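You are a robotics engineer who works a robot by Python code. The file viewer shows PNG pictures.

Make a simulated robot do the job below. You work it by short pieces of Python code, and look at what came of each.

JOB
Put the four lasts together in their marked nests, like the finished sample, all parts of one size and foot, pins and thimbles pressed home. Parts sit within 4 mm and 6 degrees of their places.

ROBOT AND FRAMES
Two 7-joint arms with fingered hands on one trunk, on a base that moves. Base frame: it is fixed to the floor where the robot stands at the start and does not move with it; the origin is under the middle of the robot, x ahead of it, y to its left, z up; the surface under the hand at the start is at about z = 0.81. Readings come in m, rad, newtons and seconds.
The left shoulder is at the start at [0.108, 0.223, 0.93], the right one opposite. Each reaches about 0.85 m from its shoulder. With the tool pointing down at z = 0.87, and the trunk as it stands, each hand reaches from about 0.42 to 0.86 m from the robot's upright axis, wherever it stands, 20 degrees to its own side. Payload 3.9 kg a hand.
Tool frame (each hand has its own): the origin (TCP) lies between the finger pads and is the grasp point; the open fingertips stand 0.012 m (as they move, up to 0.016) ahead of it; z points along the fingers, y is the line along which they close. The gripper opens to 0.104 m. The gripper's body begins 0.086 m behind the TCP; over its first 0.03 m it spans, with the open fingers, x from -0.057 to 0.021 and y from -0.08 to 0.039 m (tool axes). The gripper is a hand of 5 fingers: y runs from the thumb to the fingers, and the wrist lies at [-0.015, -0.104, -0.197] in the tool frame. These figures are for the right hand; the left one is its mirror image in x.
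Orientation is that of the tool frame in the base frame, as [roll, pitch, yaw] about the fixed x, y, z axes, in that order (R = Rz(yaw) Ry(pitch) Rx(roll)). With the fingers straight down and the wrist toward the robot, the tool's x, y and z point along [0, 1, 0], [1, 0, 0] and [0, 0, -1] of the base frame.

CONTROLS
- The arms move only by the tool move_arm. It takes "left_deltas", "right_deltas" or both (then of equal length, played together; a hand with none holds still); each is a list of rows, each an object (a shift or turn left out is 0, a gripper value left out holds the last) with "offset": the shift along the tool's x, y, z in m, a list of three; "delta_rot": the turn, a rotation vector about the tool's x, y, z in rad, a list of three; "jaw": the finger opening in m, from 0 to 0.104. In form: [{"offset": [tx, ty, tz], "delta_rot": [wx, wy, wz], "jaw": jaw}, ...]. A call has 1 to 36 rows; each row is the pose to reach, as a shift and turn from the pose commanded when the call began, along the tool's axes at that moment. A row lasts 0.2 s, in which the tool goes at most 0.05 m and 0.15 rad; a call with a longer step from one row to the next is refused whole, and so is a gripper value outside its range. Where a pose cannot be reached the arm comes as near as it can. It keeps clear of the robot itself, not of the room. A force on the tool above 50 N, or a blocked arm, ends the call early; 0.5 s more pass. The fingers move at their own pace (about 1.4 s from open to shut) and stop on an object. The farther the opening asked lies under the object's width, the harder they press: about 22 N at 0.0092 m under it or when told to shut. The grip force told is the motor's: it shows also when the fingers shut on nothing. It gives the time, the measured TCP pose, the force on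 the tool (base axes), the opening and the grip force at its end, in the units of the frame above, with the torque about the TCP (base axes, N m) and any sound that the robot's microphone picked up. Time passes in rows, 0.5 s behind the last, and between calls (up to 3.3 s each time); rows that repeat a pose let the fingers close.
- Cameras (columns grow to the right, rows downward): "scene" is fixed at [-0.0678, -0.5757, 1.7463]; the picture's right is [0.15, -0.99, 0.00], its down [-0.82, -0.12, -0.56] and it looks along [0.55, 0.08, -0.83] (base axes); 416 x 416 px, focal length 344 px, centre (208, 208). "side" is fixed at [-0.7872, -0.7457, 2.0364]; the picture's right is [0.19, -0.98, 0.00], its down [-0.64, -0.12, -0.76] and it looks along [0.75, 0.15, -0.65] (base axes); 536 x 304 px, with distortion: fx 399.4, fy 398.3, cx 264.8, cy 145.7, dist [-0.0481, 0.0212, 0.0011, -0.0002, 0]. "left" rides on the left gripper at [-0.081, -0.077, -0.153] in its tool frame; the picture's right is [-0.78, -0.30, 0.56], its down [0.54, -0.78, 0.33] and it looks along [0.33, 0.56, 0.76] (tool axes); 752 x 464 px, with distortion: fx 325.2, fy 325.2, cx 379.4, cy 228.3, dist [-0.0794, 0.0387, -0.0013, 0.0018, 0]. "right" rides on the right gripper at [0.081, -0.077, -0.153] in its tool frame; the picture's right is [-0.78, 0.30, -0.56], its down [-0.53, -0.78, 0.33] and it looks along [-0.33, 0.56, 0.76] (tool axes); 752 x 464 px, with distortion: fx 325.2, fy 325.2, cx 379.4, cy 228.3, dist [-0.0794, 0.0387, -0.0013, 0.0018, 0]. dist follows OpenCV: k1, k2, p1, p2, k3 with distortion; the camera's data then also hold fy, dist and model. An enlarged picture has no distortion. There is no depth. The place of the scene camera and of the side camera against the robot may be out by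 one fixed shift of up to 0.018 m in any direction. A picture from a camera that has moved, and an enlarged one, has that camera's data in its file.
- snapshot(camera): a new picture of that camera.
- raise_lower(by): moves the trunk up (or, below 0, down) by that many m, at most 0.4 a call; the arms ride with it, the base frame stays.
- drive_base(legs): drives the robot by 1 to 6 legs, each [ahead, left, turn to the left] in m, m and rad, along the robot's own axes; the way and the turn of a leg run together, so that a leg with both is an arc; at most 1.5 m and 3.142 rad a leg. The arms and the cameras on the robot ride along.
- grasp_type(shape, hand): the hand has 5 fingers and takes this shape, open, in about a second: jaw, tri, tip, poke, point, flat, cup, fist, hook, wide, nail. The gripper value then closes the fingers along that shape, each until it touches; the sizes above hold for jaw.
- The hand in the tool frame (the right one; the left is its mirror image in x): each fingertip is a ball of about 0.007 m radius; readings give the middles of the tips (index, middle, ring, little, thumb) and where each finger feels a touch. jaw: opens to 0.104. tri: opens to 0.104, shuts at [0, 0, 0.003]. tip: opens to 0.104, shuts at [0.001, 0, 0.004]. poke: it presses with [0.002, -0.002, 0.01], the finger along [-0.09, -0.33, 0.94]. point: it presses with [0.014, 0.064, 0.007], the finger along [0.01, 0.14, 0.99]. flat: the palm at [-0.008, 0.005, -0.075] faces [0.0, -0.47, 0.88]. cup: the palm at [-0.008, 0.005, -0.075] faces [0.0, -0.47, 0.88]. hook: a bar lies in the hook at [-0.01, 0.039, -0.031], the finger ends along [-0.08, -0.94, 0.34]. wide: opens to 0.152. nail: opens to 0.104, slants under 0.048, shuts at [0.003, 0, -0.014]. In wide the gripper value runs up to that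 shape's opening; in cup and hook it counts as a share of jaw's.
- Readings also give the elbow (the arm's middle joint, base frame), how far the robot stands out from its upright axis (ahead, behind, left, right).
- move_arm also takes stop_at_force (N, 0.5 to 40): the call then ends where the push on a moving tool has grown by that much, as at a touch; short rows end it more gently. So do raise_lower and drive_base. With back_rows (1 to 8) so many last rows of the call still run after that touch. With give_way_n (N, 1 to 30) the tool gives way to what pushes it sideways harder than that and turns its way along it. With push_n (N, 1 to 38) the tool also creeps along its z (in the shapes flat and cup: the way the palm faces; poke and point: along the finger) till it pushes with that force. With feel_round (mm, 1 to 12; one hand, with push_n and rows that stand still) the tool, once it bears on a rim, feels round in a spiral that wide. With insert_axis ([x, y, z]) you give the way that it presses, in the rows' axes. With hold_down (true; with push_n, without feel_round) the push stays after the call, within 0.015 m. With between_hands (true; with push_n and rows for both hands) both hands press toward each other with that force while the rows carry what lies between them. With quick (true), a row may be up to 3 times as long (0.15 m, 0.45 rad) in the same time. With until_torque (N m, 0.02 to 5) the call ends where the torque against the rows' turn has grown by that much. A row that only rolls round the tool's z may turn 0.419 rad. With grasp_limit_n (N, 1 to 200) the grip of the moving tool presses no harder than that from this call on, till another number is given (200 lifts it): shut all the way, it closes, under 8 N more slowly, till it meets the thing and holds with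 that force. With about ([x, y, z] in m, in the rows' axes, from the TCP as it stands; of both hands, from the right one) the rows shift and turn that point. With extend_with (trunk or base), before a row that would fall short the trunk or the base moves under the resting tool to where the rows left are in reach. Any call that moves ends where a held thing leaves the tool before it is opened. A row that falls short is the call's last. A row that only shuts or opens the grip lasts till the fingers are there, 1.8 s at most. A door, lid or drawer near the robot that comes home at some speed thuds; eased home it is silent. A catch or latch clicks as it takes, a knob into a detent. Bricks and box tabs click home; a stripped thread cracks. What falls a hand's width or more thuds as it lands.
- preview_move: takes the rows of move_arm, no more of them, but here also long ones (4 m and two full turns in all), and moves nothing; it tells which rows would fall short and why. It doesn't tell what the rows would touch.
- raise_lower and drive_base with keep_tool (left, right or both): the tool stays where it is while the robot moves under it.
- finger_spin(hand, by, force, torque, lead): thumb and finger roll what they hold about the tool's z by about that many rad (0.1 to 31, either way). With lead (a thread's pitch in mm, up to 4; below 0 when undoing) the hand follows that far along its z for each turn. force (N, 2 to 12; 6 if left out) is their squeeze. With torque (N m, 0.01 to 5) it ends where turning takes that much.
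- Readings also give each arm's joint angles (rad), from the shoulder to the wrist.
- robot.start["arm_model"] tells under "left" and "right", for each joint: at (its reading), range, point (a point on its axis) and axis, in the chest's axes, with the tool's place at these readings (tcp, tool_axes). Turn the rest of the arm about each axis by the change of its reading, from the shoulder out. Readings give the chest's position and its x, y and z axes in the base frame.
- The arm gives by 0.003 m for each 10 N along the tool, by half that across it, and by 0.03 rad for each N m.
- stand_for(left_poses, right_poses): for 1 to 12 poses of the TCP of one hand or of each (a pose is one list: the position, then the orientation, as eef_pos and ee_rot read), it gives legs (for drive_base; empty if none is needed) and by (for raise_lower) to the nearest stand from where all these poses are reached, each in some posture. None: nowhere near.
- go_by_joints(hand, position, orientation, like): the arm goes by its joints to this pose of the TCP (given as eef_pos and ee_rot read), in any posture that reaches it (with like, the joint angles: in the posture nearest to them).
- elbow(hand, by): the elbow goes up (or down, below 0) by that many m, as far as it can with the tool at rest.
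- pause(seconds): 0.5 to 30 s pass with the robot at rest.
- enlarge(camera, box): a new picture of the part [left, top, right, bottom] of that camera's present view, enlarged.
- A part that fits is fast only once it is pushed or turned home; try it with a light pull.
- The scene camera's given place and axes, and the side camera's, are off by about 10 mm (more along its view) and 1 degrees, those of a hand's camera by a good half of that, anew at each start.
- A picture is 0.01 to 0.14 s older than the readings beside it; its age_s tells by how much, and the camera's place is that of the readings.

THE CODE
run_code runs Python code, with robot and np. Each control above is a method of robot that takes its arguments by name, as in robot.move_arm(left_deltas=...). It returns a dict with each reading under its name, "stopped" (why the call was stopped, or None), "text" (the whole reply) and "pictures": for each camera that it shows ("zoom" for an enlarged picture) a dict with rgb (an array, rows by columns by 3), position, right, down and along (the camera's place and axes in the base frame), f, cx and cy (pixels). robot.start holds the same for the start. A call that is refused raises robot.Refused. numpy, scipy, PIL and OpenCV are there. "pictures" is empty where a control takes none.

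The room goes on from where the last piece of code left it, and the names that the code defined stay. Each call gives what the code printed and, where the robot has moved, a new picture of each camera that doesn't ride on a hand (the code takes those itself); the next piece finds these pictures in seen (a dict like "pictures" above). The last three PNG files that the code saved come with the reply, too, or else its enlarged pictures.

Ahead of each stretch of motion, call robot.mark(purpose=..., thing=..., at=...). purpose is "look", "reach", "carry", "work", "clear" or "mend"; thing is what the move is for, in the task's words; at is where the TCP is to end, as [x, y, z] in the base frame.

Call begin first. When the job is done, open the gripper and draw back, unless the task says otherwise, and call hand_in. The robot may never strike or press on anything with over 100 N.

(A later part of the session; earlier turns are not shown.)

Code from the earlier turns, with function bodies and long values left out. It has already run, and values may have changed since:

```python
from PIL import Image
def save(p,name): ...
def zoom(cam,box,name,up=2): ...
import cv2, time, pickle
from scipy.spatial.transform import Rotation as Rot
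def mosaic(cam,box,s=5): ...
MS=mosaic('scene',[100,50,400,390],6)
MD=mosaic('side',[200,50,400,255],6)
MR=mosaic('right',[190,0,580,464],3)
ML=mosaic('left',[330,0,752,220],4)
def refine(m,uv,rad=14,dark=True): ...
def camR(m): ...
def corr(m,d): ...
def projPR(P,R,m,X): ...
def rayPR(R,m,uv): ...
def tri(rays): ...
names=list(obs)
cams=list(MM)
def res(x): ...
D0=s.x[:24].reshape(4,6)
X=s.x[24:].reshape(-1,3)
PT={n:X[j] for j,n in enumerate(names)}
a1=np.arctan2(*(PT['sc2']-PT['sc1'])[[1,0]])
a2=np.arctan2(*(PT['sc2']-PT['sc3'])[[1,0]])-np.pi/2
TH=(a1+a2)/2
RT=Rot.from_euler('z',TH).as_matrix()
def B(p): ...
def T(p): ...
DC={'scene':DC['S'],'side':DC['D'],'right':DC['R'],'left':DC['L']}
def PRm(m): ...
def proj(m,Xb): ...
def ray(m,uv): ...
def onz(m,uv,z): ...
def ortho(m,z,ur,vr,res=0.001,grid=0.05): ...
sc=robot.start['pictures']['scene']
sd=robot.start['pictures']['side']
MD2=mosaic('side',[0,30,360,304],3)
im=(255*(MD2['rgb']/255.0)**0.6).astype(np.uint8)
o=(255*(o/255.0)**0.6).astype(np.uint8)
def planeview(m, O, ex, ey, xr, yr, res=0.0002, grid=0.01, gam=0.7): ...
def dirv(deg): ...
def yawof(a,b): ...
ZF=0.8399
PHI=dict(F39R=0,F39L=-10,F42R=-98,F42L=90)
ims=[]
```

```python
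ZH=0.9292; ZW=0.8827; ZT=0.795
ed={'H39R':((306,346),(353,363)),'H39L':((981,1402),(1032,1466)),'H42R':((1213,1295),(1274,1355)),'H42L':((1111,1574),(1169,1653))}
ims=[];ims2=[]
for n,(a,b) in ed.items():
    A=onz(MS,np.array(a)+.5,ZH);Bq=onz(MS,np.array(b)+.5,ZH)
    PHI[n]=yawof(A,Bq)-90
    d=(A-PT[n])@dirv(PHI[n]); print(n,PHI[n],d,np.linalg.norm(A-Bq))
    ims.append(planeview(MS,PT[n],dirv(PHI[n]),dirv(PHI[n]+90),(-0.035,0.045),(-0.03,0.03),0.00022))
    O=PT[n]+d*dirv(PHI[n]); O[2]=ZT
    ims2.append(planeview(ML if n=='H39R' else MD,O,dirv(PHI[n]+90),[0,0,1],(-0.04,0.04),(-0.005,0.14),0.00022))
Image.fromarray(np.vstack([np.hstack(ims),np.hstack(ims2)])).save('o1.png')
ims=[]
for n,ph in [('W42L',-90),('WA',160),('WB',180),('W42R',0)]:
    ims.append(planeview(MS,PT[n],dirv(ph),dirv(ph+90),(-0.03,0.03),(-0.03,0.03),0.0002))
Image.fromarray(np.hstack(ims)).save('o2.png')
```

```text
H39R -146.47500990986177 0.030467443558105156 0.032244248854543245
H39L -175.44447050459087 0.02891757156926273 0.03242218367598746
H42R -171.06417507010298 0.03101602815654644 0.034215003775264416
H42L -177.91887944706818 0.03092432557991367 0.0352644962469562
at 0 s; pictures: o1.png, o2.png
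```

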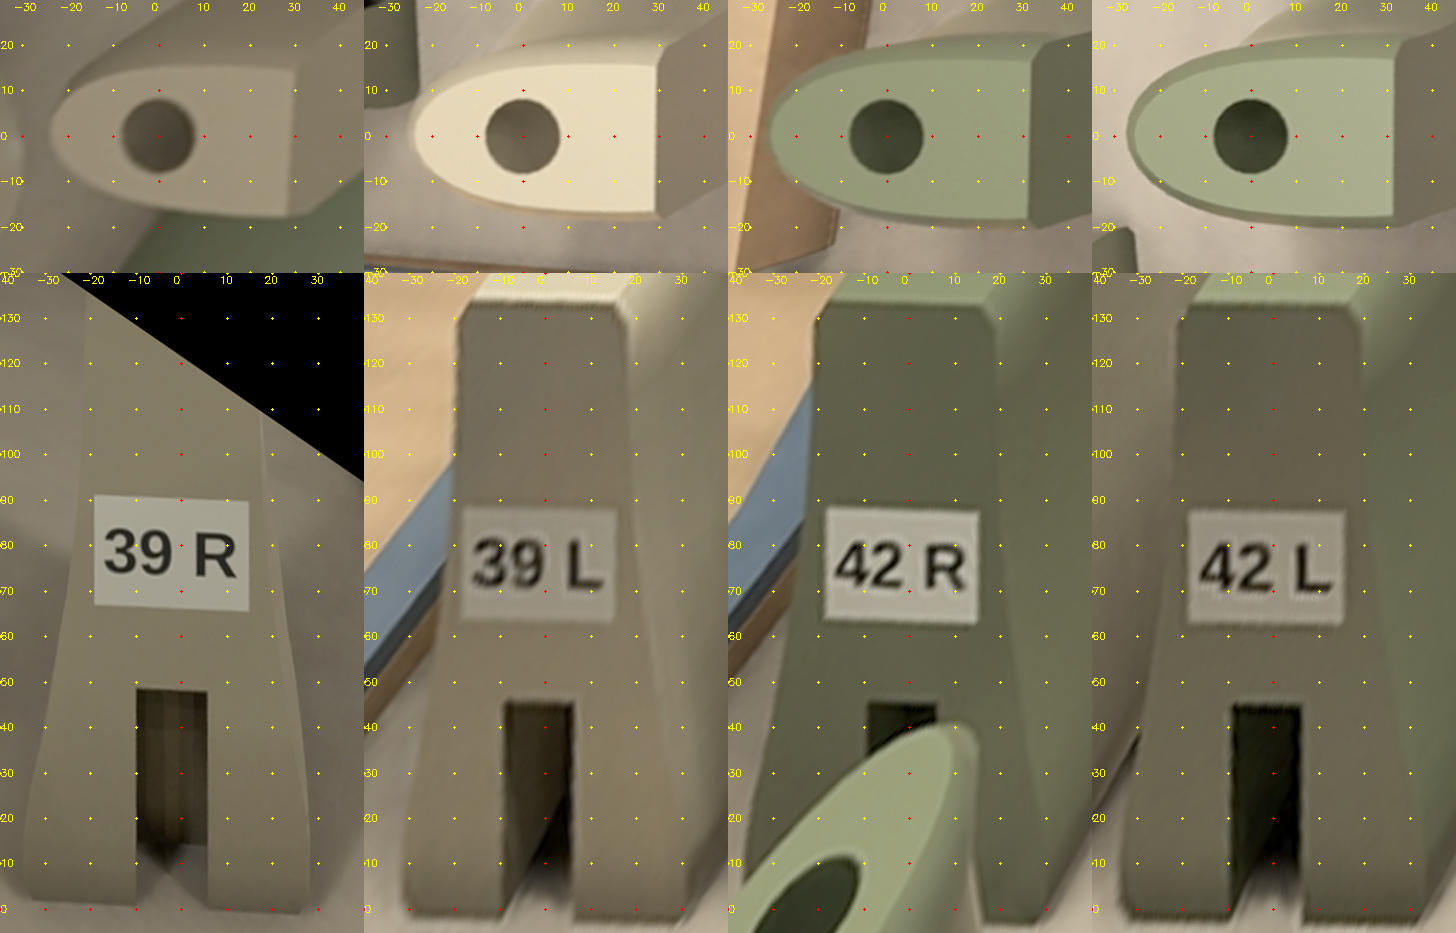

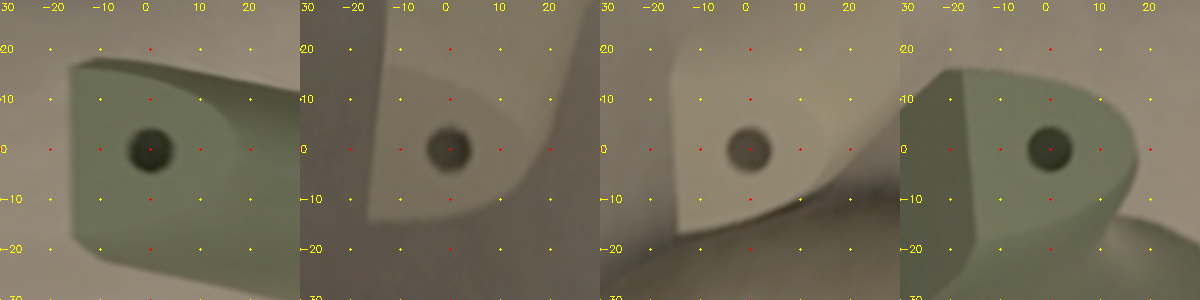

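```python
AM=robot.start['arm_model']
def rotm(a,t):
    K=np.array([[0,-a[2],a[1]],[a[2],0,-a[0]],[-a[1],a[0],0]]); return np.eye(3)+np.sin(t)*K+(1-np.cos(t))*K@K
for h in AM:
    m=AM[h]; m['A']=np.array(m['axis'])/np.linalg.norm(m['axis'],axis=1)[:,None]; m['P']=np.array(m['point']); m['q0']=np.array(m['at']); m['rg']=np.array(m['range'])
    U,_,Vt=np.linalg.svd(np.array(m['tool_axes']).T); m['R0']=U@Vt
def fk(h,q):
    m=AM[h]; R=np.eye(3); t=np.zeros(3); Ps=[];As=[]
    for i in range(7):
        Ps.append(R@m['P'][i]+t); As.append(R@m['A'][i])
        Ri=rotm(m['A'][i],q[i]-m['q0'][i]); t=t+R@(m['P'][i]-Ri@m['P'][i]); R=R@Ri
    return R@np.array(m['tcp'])+t,R@m['R0'],np.array(Ps),np.array(As)
def ik(h,p,R,q,it=60,null=0.15):
    m=AM[h]; q=np.array(q,float); lo,hi=m['rg'].T; mid=(lo+hi)/2; hw=(hi-lo)/2
    for k in range(it):
        pp,RR,Ps,As=fk(h,q)
        e=np.r_[p-pp,0.25*Rot.from_matrix(R@RR.T).as_rotvec()]
        J=np.vstack([np.cross(As,pp-Ps).T,0.25*As.T])
        Ji=J.T@np.linalg.inv(J@J.T+1e-4*np.eye(6))
        g=-((q-mid)/hw)**5
        dq=Ji@e+(null*(np.eye(7)-Ji@J)@g if k<it-8 else 0)
        dq*=min(1,0.4/max(1e-9,np.abs(dq).max())); q=np.clip(q+dq,lo,hi)
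    pp,RR,Ps,As=fk(h,q)
    return q,np.linalg.norm(np.r_[p-pp,0.25*Rot.from_matrix(R@RR.T).as_rotvec()]),Ps
def Rtool(psi):  # tool pointing down, y at psi deg in table frame -> base-frame matrix
    y=dirv(psi); z=np.array([0,0,-1.]); return np.array([np.cross(y,z),y,z]).T
def chest(u,v,hd,z,x=0.07,pitch=15):
    R=RT@Rot.from_euler('ZY',[hd,pitch],degrees=True).as_matrix()
    return B([u,v,z])+x*dirv(hd),R
tasks=[('left','F39R',0.685,0.393,0.82,-92),('left','F39L',0.925,0.526,0.82,-76),('left','F42R',0.74,0.745,0.82,-5),('left','F42Rb',0.74,0.745,0.82,-185),('left','F42L',1.03,0.27,0.82,0),
('left','n39L',0.79,0.265,0.83,-90),('left','n39R',0.79,0.15,0.83,-90),('left','n42L',0.79,0.035,0.83,-90),('left','n42R',0.79,-0.08,0.83,-90),('left','n42R+',0.79,-0.08,0.83,90),('left','n42L+',0.73,0.035,0.91,90),('left','n39L+',0.73,0.265,0.91,90),
('left','H39R',0.745,0.54,0.91,60),('left','H39Rb',0.745,0.54,0.91,-120),('left','WA',0.91,0.71,0.86,66),('left','WAb',0.91,0.71,0.86,-114),('left','WB',0.93,0.395,0.86,93),('left','WBb',0.93,0.395,0.86,-87),('left','W42L',0.633,0.57,0.86,0),('left','W42Lb',0.633,0.57,0.86,-180),
('right','W42R',0.975,0.08,0.86,95),('right','H42R',0.83,-0.215,0.91,-81),('right','H39L',0.72,-0.21,0.91,-86),('right','H42L',0.72,-0.29,0.91,-88),('right','H42L+',0.72,-0.29,0.91,92),
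('right','n39L',0.69,0.265,0.92,90),('right','n39L-',0.69,0.265,0.92,-90),('right','n42R',0.69,-0.08,0.92,90),('right','n42R-',0.69,-0.08,0.92,-90),('right','thim',0.615,-0.175,0.84,0),('right','pin',0.937,-0.32,0.92,0),('right','pinin',0.73,0.265,1.06,30)]
seeds={h:[np.array(s) for s in [[0.7,0.6,0,1.4,1.5,-1.2,0],[0.7,1.2,0.3,1.4,0,-1.4,0],[1.2,1.0,-0.5,1.4,1.5,-1.5,1.5],[1.2,1.0,-0.5,1.4,1.5,-1.5,-1.5],[0.7,0.8,0,1.4,-1.5,-1.2,1.5],[0.7,0.8,0,1.4,-1.5,-1.2,-1.5]]] for h in AM}
def best(h,p,R,C):
    pc=C[1].T@(p-C[0]); Rc=C[1].T@R; out=None
    for s in seeds[h]:
        q,e,Ps=ik(h,pc,Rc,s,40)
        if e>0.002: continue
        el=C[0]+C[1]@Ps[3]
        mg=np.minimum(q-AM[h]['rg'][:,0],AM[h]['rg'][:,1]-q).min()
        if el[2]<0.93: mg-=1
        if out is None or mg>out[0]: out=(mg,q,el)
    return out
t0=time.time()
Cs=[(0.28,0.12,0,1.05),(0.28,0.12,0,1.15),(0.33,0.14,10,1.15)]
for h,n,u,v,z,psi in tasks:
    s='%5s %6s '%(h,n)
    for c in Cs:
        o=best(h,B([u,v,z]),Rtool(psi),chest(*c))
        s+=('  |  %5.2f %s'%(o[0],np.round(o[1],1)) if o else '  |  ----').ljust(50)
    print(s)
print(time.time()-t0)
```

```text
left   F39R   |   0.43 [ 0.8  1.3 -0.5  2.1  1.9 -1.4 -1. ]     |   0.50 [ 0.6  1.2 -0.5  2.   1.8 -1.2 -1.1]     |   0.42 [ 0.8  1.  -0.8  2.1  1.6 -1.3 -1. ]   
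 left   F39L   |   0.36 [ 1.5  0.8 -0.8  0.8  1.7 -1.7 -1.4]     |   0.46 [ 1.4  0.7 -0.7  0.6  1.6 -1.5 -1.6]     |   0.51 [ 1.3  0.6 -0.8  0.9  1.6 -1.5 -1.4]   
 left   F42R   |   0.79 [ 1.   1.8 -1.   1.5  2.1 -0.8 -0.5]     |   0.89 [-0.   1.1  0.5  1.4  1.4 -1.1 -0.5]     |   0.94 [ 0.4  1.5 -0.4  1.6  1.8 -0.6 -0.4]   
 left  F42Rb   |   0.15 [ 1.7  0.3  1.4  0.8 -1.9 -1.9  1.8]     |   0.19 [ 1.5  0.3  1.3  0.7 -1.7 -1.8  2. ]     |   0.23 [ 1.5  0.   1.3  1.  -1.7 -1.8  1.9]   
 left   F42L   |   0.74 [ 1.6  0.4 -1.1  1.2  0.8 -1.3  0.7]     |   0.78 [ 1.4  0.4 -1.1  1.1  0.7 -1.1  0.7]     |   0.57 [ 1.4  0.2 -1.2  1.1  0.6 -1.1  0.8]   
 left   n39L   |   0.59 [ 1.3  0.8 -0.9  1.8  1.7 -1.4 -0.7]     |   0.69 [ 1.1  0.8 -0.9  1.8  1.5 -1.3 -0.8]     |   0.69 [ 1.2  0.6 -1.   1.8  1.5 -1.3 -0.7]   
 left   n39R   |  -0.35 [ 1.4  0.5 -1.   1.8  1.5 -1.4 -0.5]     |   0.74 [ 1.2  0.5 -1.   1.7  1.4 -1.3 -0.6]     |   0.70 [ 1.2  0.3 -1.2  1.7  1.3 -1.2 -0.5]   
 left   n42L   |   0.65 [ 1.5  0.2 -1.2  1.6  1.4 -1.3 -0.3]     |   0.64 [ 1.3  0.2 -1.2  1.5  1.3 -1.2 -0.5]     |   0.41 [ 1.3  0.  -1.3  1.5  1.3 -1.2 -0.4]   
 left   n42R   |   0.33 [ 1.6 -0.1 -1.3  1.3  1.4 -1.2 -0.3]     |   0.32 [ 1.4 -0.1 -1.3  1.2  1.3 -1.1 -0.4]     |   0.07 [ 1.4 -0.3 -1.4  1.1  1.3 -1.  -0.4]   
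 left  n42R+   |  ----                                           |  ----                                           |  ----                                         
 left  n42L+   |   0.04 [ 2.4 -0.4 -2.   1.3  2.2 -1.9  2.9]     |  ----                                           |  ----                                         
 left  n39L+   |   0.07 [ 2.5  0.3 -2.1  2.   2.  -1.7  2.9]     |  ----                                           |  ----                                         
 left   H39R   |   0.06 [ 1.7  1.4 -1.2  2.2  1.  -1.9  1.7]     |   0.24 [ 1.2  1.4 -1.   2.2  0.8 -1.8  1.8]     |   0.15 [ 1.5  1.2 -1.4  2.3  0.8 -1.9  1.9]   
 left  H39Rb   |   0.27 [-0.6  2.   0.7  1.4  2.5 -1.7 -2. ]     |   0.16 [ 1.4  1.2 -1.1  1.4  2.  -1.8 -1.8]     |   0.22 [ 1.5  1.1 -1.2  1.5  2.  -1.8 -1.7]   
 left     WA   |   0.48 [ 1.6  1.1 -1.1  1.2  0.8 -1.5  1.2]     |   0.64 [ 1.3  1.  -1.   1.2  0.7 -1.4  1.3]     |   0.55 [ 1.4  0.9 -1.1  1.3  0.6 -1.5  1.4]   
 left    WAb   |  ----                                           |  ----                                           |  ----                                         
 left     WB   |   0.12 [ 2.   0.5 -1.9  1.2  1.3 -1.9  2.3]     |   0.12 [ 1.7  0.5 -1.6  1.2  1.  -1.9  2.3]     |   0.14 [ 1.8  0.2 -1.7  1.2  1.2 -1.9  2.4]   
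 left    WBb   |   0.37 [ 1.6  0.7 -1.   1.   1.8 -1.6 -1.2]     |   0.47 [ 1.4  0.6 -0.9  0.9  1.7 -1.5 -1.3]     |   0.51 [ 1.4  0.5 -1.   1.1  1.7 -1.5 -1.2]   
 left   W42L   |   0.16 [ 1.2  2.2 -1.2  2.4  1.6 -0.6  0.3]     |   0.20 [ 1.   2.1 -1.4  2.3  0.9 -0.4  0.8]     |   0.08 [ 0.8  1.9 -1.1  2.4  0.7 -0.5  1. ]   
 left  W42Lb   |   0.09 [ 1.7 -0.3  1.3  1.9 -2.1 -1.8  1.5]     |   0.07 [ 1.5 -0.3  1.4  1.8 -1.9 -1.7  1.6]     |   0.07 [ 1.7  1.2 -1.6  1.9  1.8 -1.9 -2.5]   
right   W42R   |   0.45 [ 1.7  0.1 -0.9  0.5  1.6 -1.6 -1.2]     |   0.41 [ 1.5  0.  -0.8  0.4  1.4 -1.5 -1.4]     |   0.59 [ 1.3  0.6 -0.9  1.3  1.6 -1.4 -1. ]   
right   H42R   |   0.09 [ 2.2  0.9 -1.9  1.8  1.3 -1.9  2.2]     |   0.11 [ 1.9  0.9 -1.7  1.8  1.1 -1.9  2.3]     |   0.00 [ 1.5  1.3 -1.3  2.2  1.  -2.   2.3]   
right   H39L   |   0.01 [ 2.4  1.  -2.   2.2  1.5 -2.   2.6]     |   0.04 [ 2.   1.  -1.9  2.2  1.2 -2.   2.7]     |  ----                                         
right   H42L   |  -0.93 [ 1.2 -0.3  0.6  2.2 -1.4 -1.8  0.1]     |   0.00 [ 1.6  1.3 -1.5  2.2  1.  -2.   2.3]     |   0.10 [ 0.6  2.  -0.7  2.4  1.1 -1.5  2.5]   
right  H42L+   |   0.43 [-0.5  1.7  0.9  1.6 -0.8  1.6  1.7]     |   0.59 [-0.6  1.7  0.6  1.6 -0.8  1.3  1.5]     |   0.49 [ 1.3  1.9 -1.3  1.8  2.4 -1.3 -1.8]   
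right   n39L   |   0.53 [ 1.7  0.1 -1.2  1.8  1.5 -1.3  0.1]     |   0.55 [ 1.5  0.1 -1.3  1.8  1.3 -1.2  0. ]     |   0.31 [ 1.4  0.4 -1.2  2.2  1.1 -1.3  0.3]   
right  n39L-   |  ----                                           |  ----                                           |   0.10 [ 2.  -0.2 -1.8  1.6  2.  -1.9 -2.8]   
right   n42R   |   0.37 [ 1.3  1.1 -0.7  2.1  2.  -1.5 -0.6]     |   0.34 [ 1.   1.1 -0.7  2.2  1.8 -1.4 -0.7]     |   0.11 [ 0.9  1.9 -0.9  2.4  2.2 -0.8 -1.1]   
right  n42R-   |   0.04 [ 2.6  0.5 -2.1  2.2  2.  -1.8  3. ]     |  ----                                           |  ----                                         
right   thim   |  ----                                           |  ----                                           |  ----                                         
right    pin   |   0.66 [ 1.5  1.1 -0.9  1.4  1.2 -1.3  0.2]     |   0.85 [ 1.3  1.1 -0.8  1.4  1.1 -1.2  0.2]     |   0.85 [ 0.7  1.7 -0.6  1.7  1.5 -0.8  0.3]   
right  pinin   |   0.44 [ 2.3  0.  -1.3  1.7  1.5 -1.5  1.2]     |   0.45 [ 2.1  0.  -1.4  1.8  1.3 -1.5  1.3]     |   0.35 [ 2.2  0.3 -1.5  2.2  1.3 -1.5  1.6]   
14.862033367156982
at 0 s; pictures: none, as the robot has not moved
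```

```python
robot.mark(purpose='reach',thing='the last parts on the table',at=[0.40,-0.457,1.24])
S=robot.raise_lower(by=0.18)
print(S['text'])
```

```text
clock: 2.8
left_eef_pos: [0.5031, -0.0359, 1.2646]
left_ee_rot: [3.139, -0.004, 1.573]
left_wrist_force: [-0.9, -0.4, -0.4]
left_wrist_torque: [0.01, 0.0, -0.01]
left_grip_width: 0.1036
left_gripper_force: 0.1
left_shape: jaw
left_fingertips: [[-0.0063, 0.0582, 0.0034], [0.0113, 0.0587, 0.005], [0.0272, 0.0602, -0.0003], [0.0426, 0.0568, -0.0193], [0.0003, -0.0594, 0.0019]]
left_joint angles: [2.002, -0.016, -0.934, 1.175, 1.011, -2.009, 0.969]
left_elbow: [0.3325, 0.2014, 1.2624]
right_eef_pos: [0.3966, -0.4581, 1.2353]
right_ee_rot: [3.14, -0.002, 1.574]
right_wrist_force: [-0.3, 0.6, -0.2]
right_wrist_torque: [-0.01, 0.02, 0.02]
right_grip_width: 0.1039
right_gripper_force: 0.1
right_shape: jaw
right_fingertips: [[0.0059, 0.058, 0.0028], [-0.0107, 0.0589, 0.0038], [-0.0281, 0.0584, 0.0003], [-0.0431, 0.0574, -0.0193], [-0.0009, -0.0588, 0.0019]]
right_joint angles: [0.195, 2.014, 0.414, 1.611, 1.951, -1.414, 0.209]
right_elbow: [0.0293, -0.5166, 1.2874]
trunk travel left (down, up): [-0.255, 0.136]
robot x, y, heading: [-0.0015, -0.0022, 0.004]
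stands out: [0.579, 0.391, 0.285, 0.589]
chest position: [-0.0082, -0.0022, 1.1392]
chest axes: [[0.9976, 0.0002, -0.0699], [0.0, 1.0, 0.0024], [0.0699, -0.0024, 0.9976]]
at 3 s; pictures: scene, side
```

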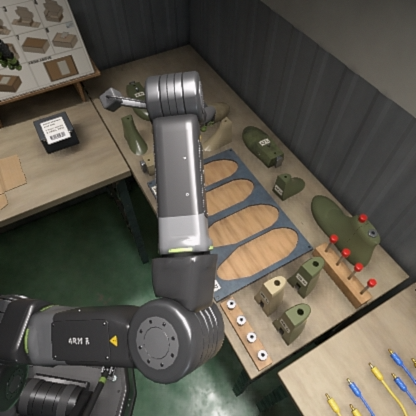

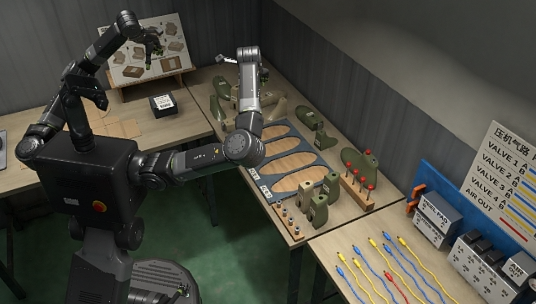

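```python
def tcp(S,h): return np.array(S[h+'_eef_pos']),Rot.from_euler('xyz',S[h+'_ee_rot']).as_matrix()
MR1=mosaic('right',[190,0,580,464],3); ML1=mosaic('left',[330,0,752,300],3)
Image.fromarray(np.hstack([cv2.resize(MR1['rgb'],None,fx=.6,fy=.6,interpolation=cv2.INTER_AREA)[:540],cv2.resize(ML1['rgb'],None,fx=.6,fy=.6,interpolation=cv2.INTER_AREA)])).save('o1.png')
for h,m0,m1 in [('right',MR,MR1),('left',ML,ML1)]:
    for SS,m in [(robot.start,m0),(S,m1)]:
        p,R=tcp(SS,h); print(h,R.T@(m['position']-p),Rot.from_matrix(R.T@camR(m)).as_rotvec())
tasks2=[('left','F39R',0.685,0.393,0.82,-92),('left','F39L',0.925,0.526,0.82,-76),('left','F42R',0.74,0.745,0.82,-5),('left','F42Rb',0.74,0.745,0.82,-185),('left','F42L',1.03,0.27,0.82,0),
('left','n42R',0.79,-0.08,0.83,-90),('left','H39R',0.745,0.54,0.91,-60),('left','H39Rb',0.745,0.54,0.91,120),('left','WA',0.91,0.71,0.86,66),('left','WB',0.93,0.395,0.86,93),('left','W42L',0.633,0.57,0.86,0),('left','W42Lb',0.633,0.57,0.86,-180),
('right','W42R',0.975,0.08,0.86,95),('right','H42R',0.83,-0.215,0.91,-81),('right','H39L',0.72,-0.21,0.91,-86),('right','H42L',0.72,-0.29,0.91,-88),
('right','n39L',0.69,0.265,0.92,90),('right','n42R',0.69,-0.08,0.92,90),('right','n42Rf',0.79,-0.08,0.83,90),('right','thim',0.615,-0.175,0.84,0),('right','thim45',0.615,-0.175,0.84,45),('right','pin',0.937,-0.32,0.92,0)]
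Cs=[(0.33,0.12,0,1.139,-0.008,4),(0.28,0.12,0,1.139,-0.008,4),(0.28,0.12,-15,1.139,-0.008,4),(0.22,0.05,0,1.139,-0.008,4)]
for h,n,u,v,z,psi in tasks2:
    s='%5s %6s '%(h,n)
    for c in Cs:
        o=best(h,B([u,v,z]),Rtool(psi),chest(*c))
        s+=('| %5.2f %s'%(o[0],np.round(o[1],1)) if o else '| ----').ljust(46)
    print(s)
```

```text
right [ 0.0811 -0.0771 -0.1511] [-0.673   0.6702  2.5093]
right [ 0.0809 -0.0759 -0.1501] [-0.675   0.6708  2.5081]
left [-0.0783 -0.0759 -0.1515] [-0.676  -0.6702 -2.5087]
left [-0.0813 -0.0762 -0.1509] [-0.6754 -0.67   -2.5049]
 left   F39R |  0.59 [ 0.5  1.2 -0.6  1.9  1.8 -1.3 -1.1]  |  0.65 [ 0.7  1.  -0.7  1.7  1.8 -1.4 -1.2]  |  0.59 [ 0.1  1.6 -0.5  1.9  2.2 -0.9 -1.4]  |  0.51 [ 0.9  1.  -0.8  1.3  1.8 -1.5 -1.4]  
 left   F39L | ----                                        | ----                                        | ----                                        | ----                                        
 left   F42R |  0.88 [-0.   1.1  0.4  1.3  1.3 -1.1 -0.5]  |  1.13 [ 0.4  1.3 -0.4  1.2  1.7 -0.9 -0.5]  |  0.75 [-0.3  0.9  0.9  1.3  1.2 -1.3 -0.6]  | ----                                        
 left  F42Rb |  0.13 [ 1.3  0.5  1.2  0.4 -1.5 -1.9  2.1]  | ----                                        |  0.13 [ 1.2  0.8  1.2  0.4 -1.4 -1.9  2.2]  | ----                                        
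 left   F42L |  0.70 [ 1.2  0.3 -1.1  0.9  0.7 -1.   0.6]  |  0.23 [ 1.3 -0.2  0.5  0.3 -0.6 -0.9  0. ]  |  0.96 [ 1.2  0.6 -1.   1.   0.7 -1.   0.6]  | ----                                        
 left   n42R |  0.29 [ 1.2 -0.1 -1.3  1.1  1.3 -1.1 -0.5]  |  0.18 [ 1.3 -0.2 -1.2  0.8  1.4 -1.1 -0.8]  |  0.57 [ 1.2  0.2 -1.1  1.2  1.3 -1.1 -0.5]  |  0.21 [ 1.3 -0.2 -1.1  0.5  1.5 -1.2 -1. ]  
 left   H39R |  0.74 [ 0.5  1.4 -0.3  1.7  1.9 -1.3 -0.9]  |  0.62 [ 0.8  1.2 -0.5  1.5  1.8 -1.4 -0.9]  |  0.55 [ 1.   1.8 -1.2  1.6  2.3 -1.  -1.2]  |  0.45 [ 1.2  1.  -0.7  0.9  1.7 -1.6 -1.2]  
 left  H39Rb |  0.07 [ 1.  -0.3  0.7  1.7 -1.5 -1.8  0.9]  |  0.10 [ 1.1 -0.3  0.7  1.5 -1.5 -1.8  1.1]  |  0.22 [ 1.1 -0.2  1.   1.8 -1.6 -1.7  0.9]  |  0.29 [ 1.2 -0.1  0.9  1.1 -1.5 -1.7  1.2]  
 left     WA |  0.67 [ 1.2  0.9 -1.   1.   0.7 -1.3  1.2]  |  0.55 [ 1.2  0.3  0.7  0.6 -0.8 -1.2  0.6]  |  0.74 [ 1.   0.4  0.9  1.  -0.8 -1.3  0.3]  | ----                                        
 left     WB |  0.15 [ 1.  -0.3  0.3  1.  -1.1 -1.8  1.3]  |  0.24 [ 1.5  0.2 -1.4  0.5  0.7 -1.8  1.9]  |  0.27 [ 1.1 -0.1  0.7  1.1 -1.3 -1.7  1.2]  | ----                                        
 left   W42L |  0.25 [ 0.7  2.  -1.2  2.3  0.9 -0.4  0.9]  |  0.36 [ 0.5  1.9 -0.9  2.2  1.  -0.4  0.8]  |  0.28 [ 0.9  2.2 -1.6  2.2  0.9 -0.3  0.8]  |  0.72 [ 0.4  1.7 -0.7  1.8  1.5 -0.5  0.2]  
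 left  W42Lb |  0.10 [ 1.2 -0.3  1.3  1.7 -1.9 -1.8  1.6]  |  0.13 [ 1.4 -0.3  1.5  1.5 -2.  -1.8  1.8]  |  0.37 [ 1.4 -0.   1.6  1.7 -2.  -1.6  1.7]  |  0.18 [ 1.5  0.   1.5  1.  -2.  -1.8  2. ]  
right   W42R | ----                                        | ----                                        | ----                                        | ----                                        
right   H42R |  0.14 [ 1.7  0.8 -1.7  1.7  1.1 -1.9  2.2]  |  0.16 [ 0.9 -0.2  0.3  1.5 -1.1 -1.8  0.8]  |  0.22 [ 1.6  0.3 -1.6  1.2  1.  -1.8  1.9]  |  0.17 [ 1.6  0.4 -1.6  1.1  1.  -1.8  2.1]  
right   H39L |  0.07 [ 1.8  1.  -1.9  2.1  1.2 -1.9  2.6]  |  0.10 [ 1.8  0.9 -1.9  1.9  1.2 -1.9  2.5]  |  0.19 [ 1.8  0.5 -1.9  1.7  1.2 -1.8  2.4]  |  0.16 [ 1.8  0.6 -1.9  1.7  1.3 -1.8  2.5]  
right   H42L |  0.03 [ 1.5  1.2 -1.6  2.1  1.  -2.   2.3]  |  0.07 [ 1.6  1.1 -1.6  1.9  1.  -1.9  2.2]  |  0.17 [ 1.7  0.7 -1.7  1.6  1.1 -1.8  2.2]  |  0.13 [ 1.7  0.8 -1.8  1.7  1.2 -1.9  2.3]  
right   n39L |  0.54 [ 1.3  0.1 -1.3  1.8  1.3 -1.2 -0.1]  |  0.52 [ 1.3  0.1 -1.2  1.6  1.4 -1.2 -0.2]  |  0.22 [ 1.4 -0.2 -1.3  1.3  1.5 -1.2 -0.4]  |  0.25 [ 1.4 -0.2 -1.3  1.1  1.5 -1.2 -0.5]  
right   n42R |  0.44 [ 0.9  1.1 -0.7  2.1  1.8 -1.4 -0.7]  |  0.59 [ 1.   1.  -0.8  1.9  1.8 -1.4 -0.8]  |  0.55 [ 1.2  0.6 -1.   1.6  1.8 -1.5 -0.9]  |  0.59 [ 1.2  0.7 -0.9  1.7  1.7 -1.4 -0.8]  
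right  n42Rf |  0.65 [ 0.9  0.8 -0.9  1.6  1.7 -1.4 -1. ]  |  0.60 [ 1.   0.7 -0.9  1.4  1.7 -1.4 -1.1]  |  0.55 [ 1.2  0.3 -1.   1.   1.6 -1.5 -1.3]  |  0.60 [ 1.2  0.4 -0.9  1.   1.6 -1.4 -1.2]  
right   thim | ----                                        |  0.03 [ 0.4  1.5 -0.7  2.5  0.6 -1.1  1.2]  |  0.20 [ 0.7  1.1 -0.9  2.3  0.7 -1.3  0.9]  |  0.16 [ 0.8  1.1 -1.   2.4  0.6 -1.4  1.1]  
right thim45 |  0.12 [ 0.1  1.9 -0.7  2.4  1.3 -0.3  0. ]  |  0.25 [ 0.1  1.6 -0.5  2.3  1.4 -0.6 -0.1]  |  0.43 [ 0.6  1.  -0.7  2.1  1.3 -1.1 -0.3]  |  0.34 [ 0.5  1.1 -0.7  2.2  1.2 -1.   0. ]  
right    pin |  0.85 [ 1.1  1.  -0.8  1.3  1.1 -1.2  0.2]  |  0.88 [ 1.3  0.8 -0.9  1.   1.1 -1.1  0. ]  |  0.33 [ 1.4  0.2 -0.4  0.4  0.6 -1.1 -0.3]  |  0.66 [ 1.3  0.4 -0.3  0.7  0.5 -1.2 -0.1]
at 3 s; pictures: o1.png
```

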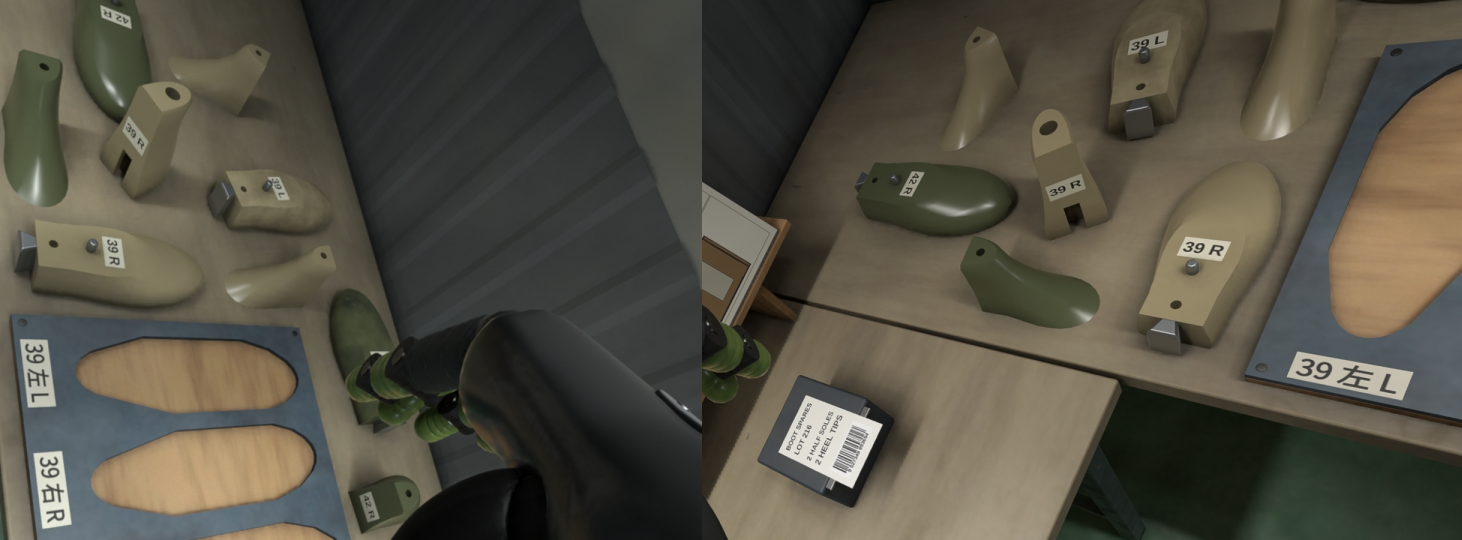

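```python
def best2(h,p,R,C,psi):
    pc=C[1].T@(p-C[0]); Rc=C[1].T@R; out=None
    sg=1 if h=='left' else -1
    j7=np.clip(np.radians(sg*psi)+0.6,-2.6,2.6)
    for s in [[1.2,0.9,-1.0,1.6,1.4,-1.4,j7]]:
        q,e,Ps=ik(h,pc,Rc,s,50,0.2)
        if e>0.002: continue
        mg=np.minimum(q-AM[h]['rg'][:,0],AM[h]['rg'][:,1]-q).min()
        out=(mg,q,C[0]+C[1]@Ps[3])
    return out
tasks3=[('left','F39L',0.925,0.526,0.82,-76),('left','F42R',0.74,0.745,0.82,-5),('left','F42Rb',0.74,0.745,0.82,-185),('left','F42L',1.03,0.27,0.82,0),
('left','n42R',0.79,-0.08,0.83,-90),('left','n42Rup',0.73,-0.08,1.0,-90),('left','H39R',0.745,0.54,0.91,-60),('left','H39Rb',0.745,0.54,0.91,120),('left','H39Rc',0.745,0.54,0.91,-240),('left','WA',0.91,0.71,0.86,66),('left','WB',0.93,0.395,0.86,93),('left','WBup',0.93,0.395,0.96,93),('left','W42L',0.633,0.57,0.86,0),('left','W42Lb',0.633,0.57,0.86,-180),('left','W42Lbu',0.633,0.57,0.96,-180),
('left','W42R',0.975,0.08,0.86,-85),('right','H42R',0.83,-0.215,0.91,-81),('right','H39L',0.72,-0.21,0.91,-86),('right','H42L',0.72,-0.29,0.91,-88),('right','H42Lup',0.72,-0.29,1.05,-70),
('right','n39L',0.69,0.265,0.92,90),('right','n39R',0.69,0.15,0.92,90),('right','n42R',0.69,-0.08,0.92,90),('right','thim',0.615,-0.175,0.84,0),('right','thim30',0.615,-0.175,0.84,30),('right','pin',0.937,-0.32,0.92,0)]
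Cs=[(0.36,0.12,-15),(0.35,0.13,-20),(0.33,0.13,-25),(0.35,0.08,-10),(0.39,0.12,0),(0.39,0.05,15),(0.36,0.0,20),(0.36,-0.05,0)]
print(Cs)
for h,n,u,v,z,psi in tasks3:
    s='%5s %7s '%(h,n)
    for c in Cs:
        o=best2(h,B([u,v,z]),Rtool(psi),chest(*c,1.139,-0.008,4),psi)
        s+=('| %5.2f j%d '%(o[0],1+np.argmin(np.minimum(o[1]-AM[h]['rg'][:,0],AM[h]['rg'][:,1]-o[1]))) if o else '| ----').ljust(12)
    print(s)
```

```text
[(0.36, 0.12, -15), (0.35, 0.13, -20), (0.33, 0.13, -25), (0.35, 0.08, -10), (0.39, 0.12, 0), (0.39, 0.05, 15), (0.36, 0.0, 20), (0.36, -0.05, 0)]
 left    F39L |  0.61 j6  |  0.69 j6  |  0.65 j5  |  0.47 j6  |  0.55 j6  | ----      | ----      | ----      
 left    F42R |  0.45 j2  |  0.33 j2  |  0.25 j2  |  0.57 j3  |  0.69 j5  |  0.92 j4  | ----      | ----      
 left   F42Rb | ----      | ----      | ----      | ----      | ----      | ----      | ----      | ----      
 left    F42L |  0.86 j6  |  0.86 j6  |  0.90 j6  |  0.92 j6  |  0.86 j6  |  0.60 j2  |  0.26 j4  |  1.04 j6  
 left    n42R |  0.66 j2  |  0.73 j2  |  0.84 j2  |  0.66 j2  |  0.36 j2  |  0.27 j2  |  0.25 j2  |  0.81 j2  
 left  n42Rup |  0.67 j2  |  0.73 j4  |  0.71 j4  |  0.69 j2  |  0.38 j2  |  0.32 j2  |  0.34 j2  |  0.58 j4  
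 left    H39R |  0.54 j2  |  0.43 j2  |  0.35 j2  |  0.62 j5  |  0.66 j4  |  0.58 j6  |  0.45 j6  |  0.50 j6  
 left   H39Rb | ----      |  0.06 j6  |  0.14 j7  | ----      |  0.01 j6  |  0.13 j6  |  0.18 j6  |  0.08 j6  
 left   H39Rc | ----      | ----      | ----      | ----      | ----      | ----      | ----      | ----      
 left      WA |  0.79 j6  |  0.86 j6  |  0.82 j2  |  0.80 j6  |  0.67 j6  |  0.65 j4  | ----      | ----      
 left      WB |  0.16 j6  |  0.14 j6  |  0.13 j6  |  0.19 j6  |  0.21 j6  |  0.26 j6  |  0.38 j6  |  0.30 j6  
 left    WBup |  0.09 j6  |  0.05 j6  |  0.02 j6  |  0.13 j6  |  0.18 j6  |  0.22 j6  |  0.27 j6  |  0.21 j6  
 left    W42L |  0.13 j2  |  0.04 j2  | ----      |  0.27 j2  |  0.14 j4  |  0.46 j4  |  0.74 j4  |  0.54 j2  
 left   W42Lb |  0.23 j7  |  0.22 j7  |  0.18 j7  |  0.14 j7  |  0.05 j6  |  0.06 j7  | ----      | ----      
 left  W42Lbu |  0.19 j7  |  0.19 j7  |  0.16 j7  |  0.08 j7  | ----      | ----      | ----      | ----      
 left    W42R |  0.78 j6  |  0.79 j6  |  0.79 j6  |  0.74 j6  |  0.50 j2  |  0.06 j2  | ----      |  0.62 j6  
right    H42R |  0.27 j6  |  0.30 j6  |  0.32 j6  |  0.25 j6  |  0.15 j6  |  0.04 j6  |  0.06 j6  |  0.26 j6  
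right    H39L |  0.22 j6  |  0.25 j6  |  0.28 j6  |  0.22 j6  |  0.05 j6  | ----      | ----      | ----      
right    H42L |  0.19 j6  |  0.23 j6  |  0.28 j6  |  0.16 j6  |  0.01 j6  | ----      | ----      |  0.02 j7  
right  H42Lup |  0.19 j6  |  0.25 j6  |  0.31 j6  |  0.15 j6  | ----      | ----      | ----      |  0.17 j6  
right    n39L |  0.30 j2  |  0.24 j2  |  0.13 j2  |  0.27 j2  |  0.56 j2  |  0.58 j4  |  0.58 j2  |  0.05 j2  
right    n39R |  0.62 j4  |  0.56 j2  |  0.44 j2  |  0.60 j2  |  0.31 j4  |  0.25 j4  |  0.39 j4  |  0.40 j2  
right    n42R |  0.55 j4  |  0.64 j6  |  0.61 j6  |  0.48 j4  |  0.23 j4  | ----      |  0.03 j4  |  0.33 j4  
right    thim | ----      |  0.06 j4  |  0.19 j4  | ----      | ----      | ----      | ----      | ----      
right  thim30 |  0.10 j4  |  0.21 j4  |  0.33 j4  |  0.01 j4  | ----      | ----      | ----      | ----      
right     pin |  0.89 j6  |  0.86 j4  |  0.42 j4  |  0.88 j6  |  0.94 j6  |  0.61 j4  |  0.59 j4  |  0.77 j6
at 3 s; pictures: none, as the robot has not moved
```

```python
def Rg(psi,lean=0,h='left'):
    # lean>0: hand body leans to the little-finger side
    sg=1 if h=='left' else -1
    return Rtool(psi)@Rot.from_euler('y',-sg*lean,degrees=True).as_matrix()
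def track(h,poses,C,q):
    out=[]
    for p,R in poses:
        q,e,Ps=ik(h,C[1].T@(p-C[0]),C[1].T@R,q,16,0.2)
        d=np.minimum(q-AM[h]['rg'][:,0],AM[h]['rg'][:,1]-q)
        out.append((d.min() if e<0.002 else -e*10,d.argmin()+1,q,(C[0]+C[1]@Ps[3])))
    return out
def job(h,a,b,lean,C):
    # from place pose b back to pick pose a ; (u,v,z,psi)
    a=np.array(a);b=np.array(b); up=np.array([0,0,0.12,0])
    W=[b,b+up]+[(b+up)+(a-b)*t for t in np.linspace(0,1,9)[1:]]+[a]
    poses=[(B(w[:3]),Rg(w[3],lean,h)) for w in W]
    q,e,_=ik(h,C[1].T@(poses[0][0]-C[0]),C[1].T@poses[0][1],[1.2,0.7,-1.0,1.6,1.4,-1.4,-0.8],50,0.2)
    o=track(h,poses,C,q); k=int(np.argmin([x[0] for x in o])); return o[k][0],o[k][1],k,o[k][2],min(x[3][2] for x in o)
print(Rg(0,20,'left').T@RT)
jobs=[('left','F42R',(0.745,0.745,0.82,-186),(0.79,-0.08,0.83,-90)),('left','H39R',(0.745,0.54,0.91,122),(0.69,0.15,0.92,-90)),('left','WB',(0.93,0.395,0.86,93),(0.74,0.15,0.92,-90)),('left','W42L',(0.633,0.57,0.86,-180),(0.73,0.035,0.92,-90)),('right','H39L',(0.72,-0.21,0.91,-86),(0.69,0.265,0.92,90))]
Cs=[(0.36,0.12,-15),(0.35,0.13,-20),(0.38,0.14,-20),(0.38,0.14,-10)]
for h,n,a,b in jobs:
    for lean in [0,12,24]:
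        s='%5s %5s %2d '%(h,n,lean)
        for c in Cs:
            o=job(h,a,b,lean,chest(*c,1.139,-0.008,4)); s+='| %5.2f j%d k%2d el%.2f '%(o[0],o[1],o[2],o[4])
        print(s,np.round(o[3],1))
```

```text
[[-0.      0.9397 -0.342 ]
 [ 1.     -0.      0.    ]
 [-0.     -0.342  -0.9397]]
 left  F42R  0 | -1.45 j6 k 9 el0.99 | -1.18 j7 k 9 el0.99 | -1.02 j7 k 9 el0.99 | -1.19 j6 k 9 el1.00  [ 1.8  1.5 -1.7  1.2  1.5 -2.  -3. ]
 left  F42R 12 | -0.94 j6 k 9 el0.99 | -0.65 j7 k 9 el0.99 | -0.51 j7 k 9 el0.98 | -0.77 j6 k 9 el1.00  [ 1.9  1.5 -1.9  1.4  1.4 -2.  -3. ]
 left  F42R 24 | -0.80 j6 k 8 el0.99 | -0.91 j6 k 8 el0.98 | -0.66 j6 k 7 el0.98 | -0.55 j6 k 9 el1.00  [ 2.   1.5 -2.   1.5  1.2 -2.  -3. ]
 left  H39R  0 | -1.51 j6 k 9 el1.05 | -1.98 j6 k 9 el1.05 | -2.10 j6 k 9 el1.05 | -0.61 j3 k 9 el1.04  [ 2.8  1.2 -2.6  2.   1.7 -2.   2.9]
 left  H39R 12 | -1.76 j6 k 9 el1.04 | -0.88 j4 k 5 el1.05 | -1.27 j4 k 5 el1.04 | -0.76 j4 k 5 el1.03  [ 1.7  1.5 -1.   2.5  1.4 -1.7  1.7]
 left  H39R 24 | -1.13 j4 k 6 el1.03 | -1.25 j4 k 6 el1.03 | -1.67 j4 k 6 el1.03 | -1.33 j6 k 9 el1.02  [ 2.3  1.4 -2.   2.4  1.4 -2.   3. ]
 left    WB  0 |  0.03 j6 k 9 el1.05 |  0.00 j6 k 9 el1.05 |  0.00 j6 k 8 el1.05 |  0.08 j6 k 9 el1.04  [ 2.   0.7 -2.   1.5  1.5 -1.9  2.5]
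 left    WB 12 |  0.00 j6 k 9 el1.04 | -0.08 j6 k 9 el1.04 | -0.08 j6 k 9 el1.04 |  0.05 j6 k 9 el1.04  [ 1.9  0.8 -1.9  1.7  1.3 -2.   2.7]
 left    WB 24 | -0.14 j6 k 9 el1.03 | -0.26 j6 k 9 el1.03 | -0.29 j6 k 9 el1.03 | -0.05 j6 k 9 el1.02  [ 1.8  0.9 -1.7  1.9  1.  -2.   2.8]
 left  W42L  0 |  0.01 j6 k 8 el1.04 |  0.11 j6 k 8 el1.04 |  0.14 j6 k 9 el1.05 | -0.20 j6 k 8 el1.05  [ 1.2  1.6 -1.   2.1  2.2 -2.  -2.1]
 left  W42L 12 | -0.50 j6 k 8 el1.03 | -0.02 j6 k 8 el1.03 |  0.07 j6 k 7 el1.03 | -0.80 j6 k 9 el1.03  [ 1.2  1.7 -1.   2.2  2.  -2.  -2.3]
 left  W42L 24 | -0.94 j6 k 8 el1.02 | -0.70 j6 k 8 el1.02 | -0.32 j6 k 8 el1.02 | -1.21 j6 k 9 el1.02  [ 1.8  1.6 -1.6  2.2  1.9 -2.  -2.1]
right  H39L  0 |  0.19 j6 k 9 el1.07 |  0.21 j2 k 1 el1.07 |  0.21 j6 k 9 el1.07 |  0.10 j4 k 6 el1.06  [ 2.1  0.7 -1.7  2.4  1.4 -1.6  1.9]
right  H39L 12 |  0.16 j4 k 6 el1.06 |  0.16 j2 k 1 el1.07 |  0.14 j4 k 6 el1.06 |  0.02 j4 k 6 el1.05  [ 2.   0.8 -1.5  2.5  1.3 -1.6  1.9]
right  H39L 24 |  0.06 j4 k 7 el1.05 |  0.11 j2 k 1 el1.06 |  0.06 j4 k 7 el1.05 | -0.30 j4 k 7 el1.04  [ 1.8  1.  -1.4  2.5  1.1 -1.7  2.2]
at 3 s; pictures: none, as the robot has not moved
```

```python
rng=np.random.default_rng(0)
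def scan(h,p,R,C,n=60):
    pc=C[1].T@(p-C[0]); Rc=C[1].T@R; lo,hi=AM[h]['rg'].T; out=[]
    for i in range(n):
        s=rng.uniform(lo,hi); s[3]=1.2; s[5]=-1.4
        q,e,Ps=ik(h,pc,Rc,s,25,0)
        if e<0.002 and q[5]<0: out.append((T(C[0]+C[1]@Ps[3]),q,np.minimum(q-lo,hi-q).min()))
    return sorted(out,key=lambda o:o[1][4])
for n,p,psi,c in [('WB',(0.93,0.395,0.86),93,(0.36,0.12,-15,1.139)),('F42R',(0.745,0.745,0.82),174,(0.38,0.14,-15,1.139)),('F42Rhigh',(0.745,0.745,0.82),174,(0.42,0.16,-25,1.24)),('H39R',(0.745,0.54,0.91),122,(0.36,0.12,-15,1.139))]:
    print(n)
    o=scan('left',B(p),Rtool(psi),chest(*c,-0.008,4),120)
    for x in o[::max(1,len(o)//12)]: print('  ',np.round(x[0],2),np.round(x[1],2),round(x[2],2))
```

```text
WB
   [0.71 0.16 1.23] [ 1.99 -0.35  2.39  1.54 -2.86 -0.74  1.58] 0.0
   [0.67 0.15 0.97] [ 1.02 -0.4   0.86  1.54 -1.51 -1.56  0.97] 0.0
   [0.66 0.18 0.94] [ 0.92 -0.31  0.69  1.54 -1.37 -1.7   0.99] 0.09
   [0.66 0.2  0.93] [ 0.88 -0.26  0.6   1.54 -1.3  -1.77  1.01] 0.14
   [0.66 0.24 0.91] [ 0.8  -0.13  0.42  1.54 -1.13 -1.92  1.07] 0.08
   [0.66 0.26 0.9 ] [ 0.78 -0.06  0.34  1.54 -1.04 -1.99  1.11] 0.02
   [0.66 0.26 0.9 ] [ 0.77 -0.04  0.32  1.54 -1.02 -2.01  1.12] 0.0
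   [0.66 0.26 0.9 ] [ 0.77 -0.04  0.31  1.54 -1.01 -2.01  1.12] 0.0
   [0.72 0.51 1.08] [ 1.38  0.9  -1.44  1.53  1.01 -2.01  2.44] 0.0
   [0.72 0.51 1.09] [ 1.41  0.91 -1.47  1.53  1.03 -2.    2.44] 0.01
   [0.72 0.51 1.14] [ 1.68  0.89 -1.89  1.53  1.24 -1.83  2.53] 0.18
   [0.73 0.49 1.18] [ 1.9   0.81 -2.22  1.53  1.41 -1.66  2.57] 0.34
   [0.73 0.48 1.2 ] [ 1.97  0.77 -2.35  1.53  1.48 -1.59  2.58] 0.21
   [0.73 0.47 1.21] [ 2.    0.74 -2.41  1.53  1.52 -1.55  2.58] 0.16
   [0.73 0.46 1.23] [ 2.06  0.69 -2.53  1.53  1.59 -1.48  2.58] 0.04
   [0.74 0.45 1.23] [ 2.08  0.67 -2.57  1.53  1.62 -1.45  2.58] 0.0
   [0.74 0.44 1.25] [-1.02  2.53  0.47  1.54  1.69 -1.37  2.58] 0.03
   [0.74 0.43 1.25] [-1.    2.57  0.42  1.54  1.73 -1.33  2.57] 0.0
F42R
   [0.78 0.46 1.16] [ 1.76  0.55  2.11  1.2  -2.61 -1.23  1.96] 0.25
   [0.77 0.43 1.04] [ 1.32  0.43  1.67  1.2  -1.93 -1.56  1.68] 0.44
   [0.74 0.44 0.97] [ 1.03  0.44  1.37  1.2  -1.53 -1.85  1.63] 0.16
   [0.71 0.46 0.95] [ 0.89  0.48  1.23  1.2  -1.33 -1.99  1.65] 0.02
   [0.71 0.46 0.94] [ 0.87  0.48  1.21  1.2  -1.3  -2.01  1.66] 0.0
   [0.71 0.46 0.94] [ 0.87  0.48  1.21  1.2  -1.3  -2.01  1.66] 0.0
   [0.57 0.66 1.13] [ 0.74  1.57 -1.08  1.2   1.57 -1.82  2.91] 0.09
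   [0.57 0.66 1.13] [ 1.26  1.57 -1.6   1.2   1.58 -1.82  2.91] 0.09
   [0.57 0.66 1.13] [-1.15  1.57  0.81  1.2   1.58 -1.82  2.91] 0.0
   [0.57 0.66 1.13] [-1.15  1.57  0.81  1.2   1.58 -1.82  2.91] 0.0
   [0.57 0.66 1.13] [-1.09  1.57  0.75  1.2   1.58 -1.82  2.91] 0.06
   [0.57 0.66 1.13] [ 2.22  1.56 -2.57  1.2   1.58 -1.81  2.91] 0.0
   [0.67 0.59 1.23] [-0.8   2.12 -0.45  1.2   2.46 -1.28  2.65] 0.35
   [0.72 0.54 1.23] [ 2.16  0.83  2.5   1.2   2.86 -1.17  2.44] 0.0
   [0.72 0.54 1.23] [ 2.16  0.83  2.5   1.2   2.86 -1.17  2.44] 0.0
F42Rhigh
   [0.84 0.47 1.2 ] [ 1.52  0.77  2.29  1.3  -2.46 -0.98  1.88] 0.27
   [0.84 0.45 1.15] [ 1.33  0.66  2.16  1.3  -2.14 -1.12  1.73] 0.4
   [0.84 0.43 1.12] [ 1.2   0.6   2.07  1.3  -1.96 -1.24  1.66] 0.49
   [0.82 0.42 1.07] [ 1.03  0.53  1.94  1.3  -1.73 -1.41  1.61] 0.6
   [0.76 0.43 1.01] [ 0.71  0.46  1.69  1.3  -1.34 -1.71  1.62] 0.29
   [0.74 0.44 0.99] [ 0.61  0.45  1.6   1.3  -1.22 -1.81  1.65] 0.2
   [0.74 0.44 0.99] [ 0.57  0.45  1.57  1.3  -1.16 -1.84  1.67] 0.16
   [0.72 0.45 0.98] [ 0.51  0.46  1.52  1.3  -1.07 -1.9   1.7 ] 0.11
   [0.57 0.66 1.12] [-0.75  1.03  0.66  1.3   1.1  -1.88  2.88] 0.12
   [0.58 0.67 1.16] [-0.93  1.14  0.62  1.3   1.31 -1.74  2.94] 0.07
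   [0.63 0.67 1.23] [ 1.55  1.76 -2.32  1.3   1.72 -1.42  2.95] 0.05
   [0.67 0.65 1.26] [ 0.57  1.7  -1.57  1.3   1.94 -1.25  2.91] 0.09
   [0.69 0.64 1.26] [ 0.07  1.71 -1.17  1.3   2.04 -1.18  2.88] 0.12
   [0.76 0.59 1.28] [ 2.2   1.21  2.52  1.3   2.6  -0.93  2.61] 0.04
   [0.79 0.57 1.27] [ 2.02  1.1   2.51  1.3   2.86 -0.88  2.46] 0.0
   [0.79 0.57 1.27] [-1.13  2.04 -0.63  1.3   2.86 -0.88  2.46] 0.0
H39R
   [0.72 0.15 1.07] [ 1.42 -0.38  1.45  2.06 -1.86 -1.22  0.79] 0.02
   [0.69 0.19 0.96] [ 1.04 -0.26  1.06  2.06 -1.63 -1.63  0.72] 0.14
   [0.67 0.25 0.91] [ 0.84 -0.12  0.85  2.06 -1.49 -1.89  0.72] 0.12
   [0.66 0.27 0.89] [ 0.76 -0.04  0.77  2.06 -1.42 -2.01  0.74] 0.0
   [0.66 0.27 0.89] [ 0.76 -0.04  0.77  2.06 -1.42 -2.01  0.74] 0.0
   [0.66 0.27 0.89] [ 0.76 -0.04  0.77  2.06 -1.42 -2.01  0.74] 0.0
   [0.66 0.27 0.89] [ 0.76 -0.04  0.77  2.06 -1.42 -2.01  0.74] 0.0
   [0.66 0.27 0.89] [ 0.76 -0.04  0.77  2.06 -1.42 -2.01  0.74] 0.0
   [0.66 0.27 0.89] [ 0.76 -0.04  0.77  2.06 -1.42 -2.01  0.74] 0.0
   [0.56 0.63 1.18] [-0.2   1.72  0.07  2.06  1.45 -1.95  2.89] 0.05
   [0.61 0.53 1.34] [-0.33  2.36 -0.26  2.06  1.83 -1.27  2.84] 0.16
   [0.63 0.47 1.37] [-0.42  2.57 -0.36  2.06  1.98 -1.05  2.76] 0.0
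   [0.69 0.29 1.35] [ 2.39  0.03  2.44  2.06  2.86 -0.58  2.06] 0.0
   [0.69 0.29 1.35] [ 2.39  0.03  2.44  2.06  2.86 -0.58  2.06] 0.0
at 3 s; pictures: none, as the robot has not moved
```

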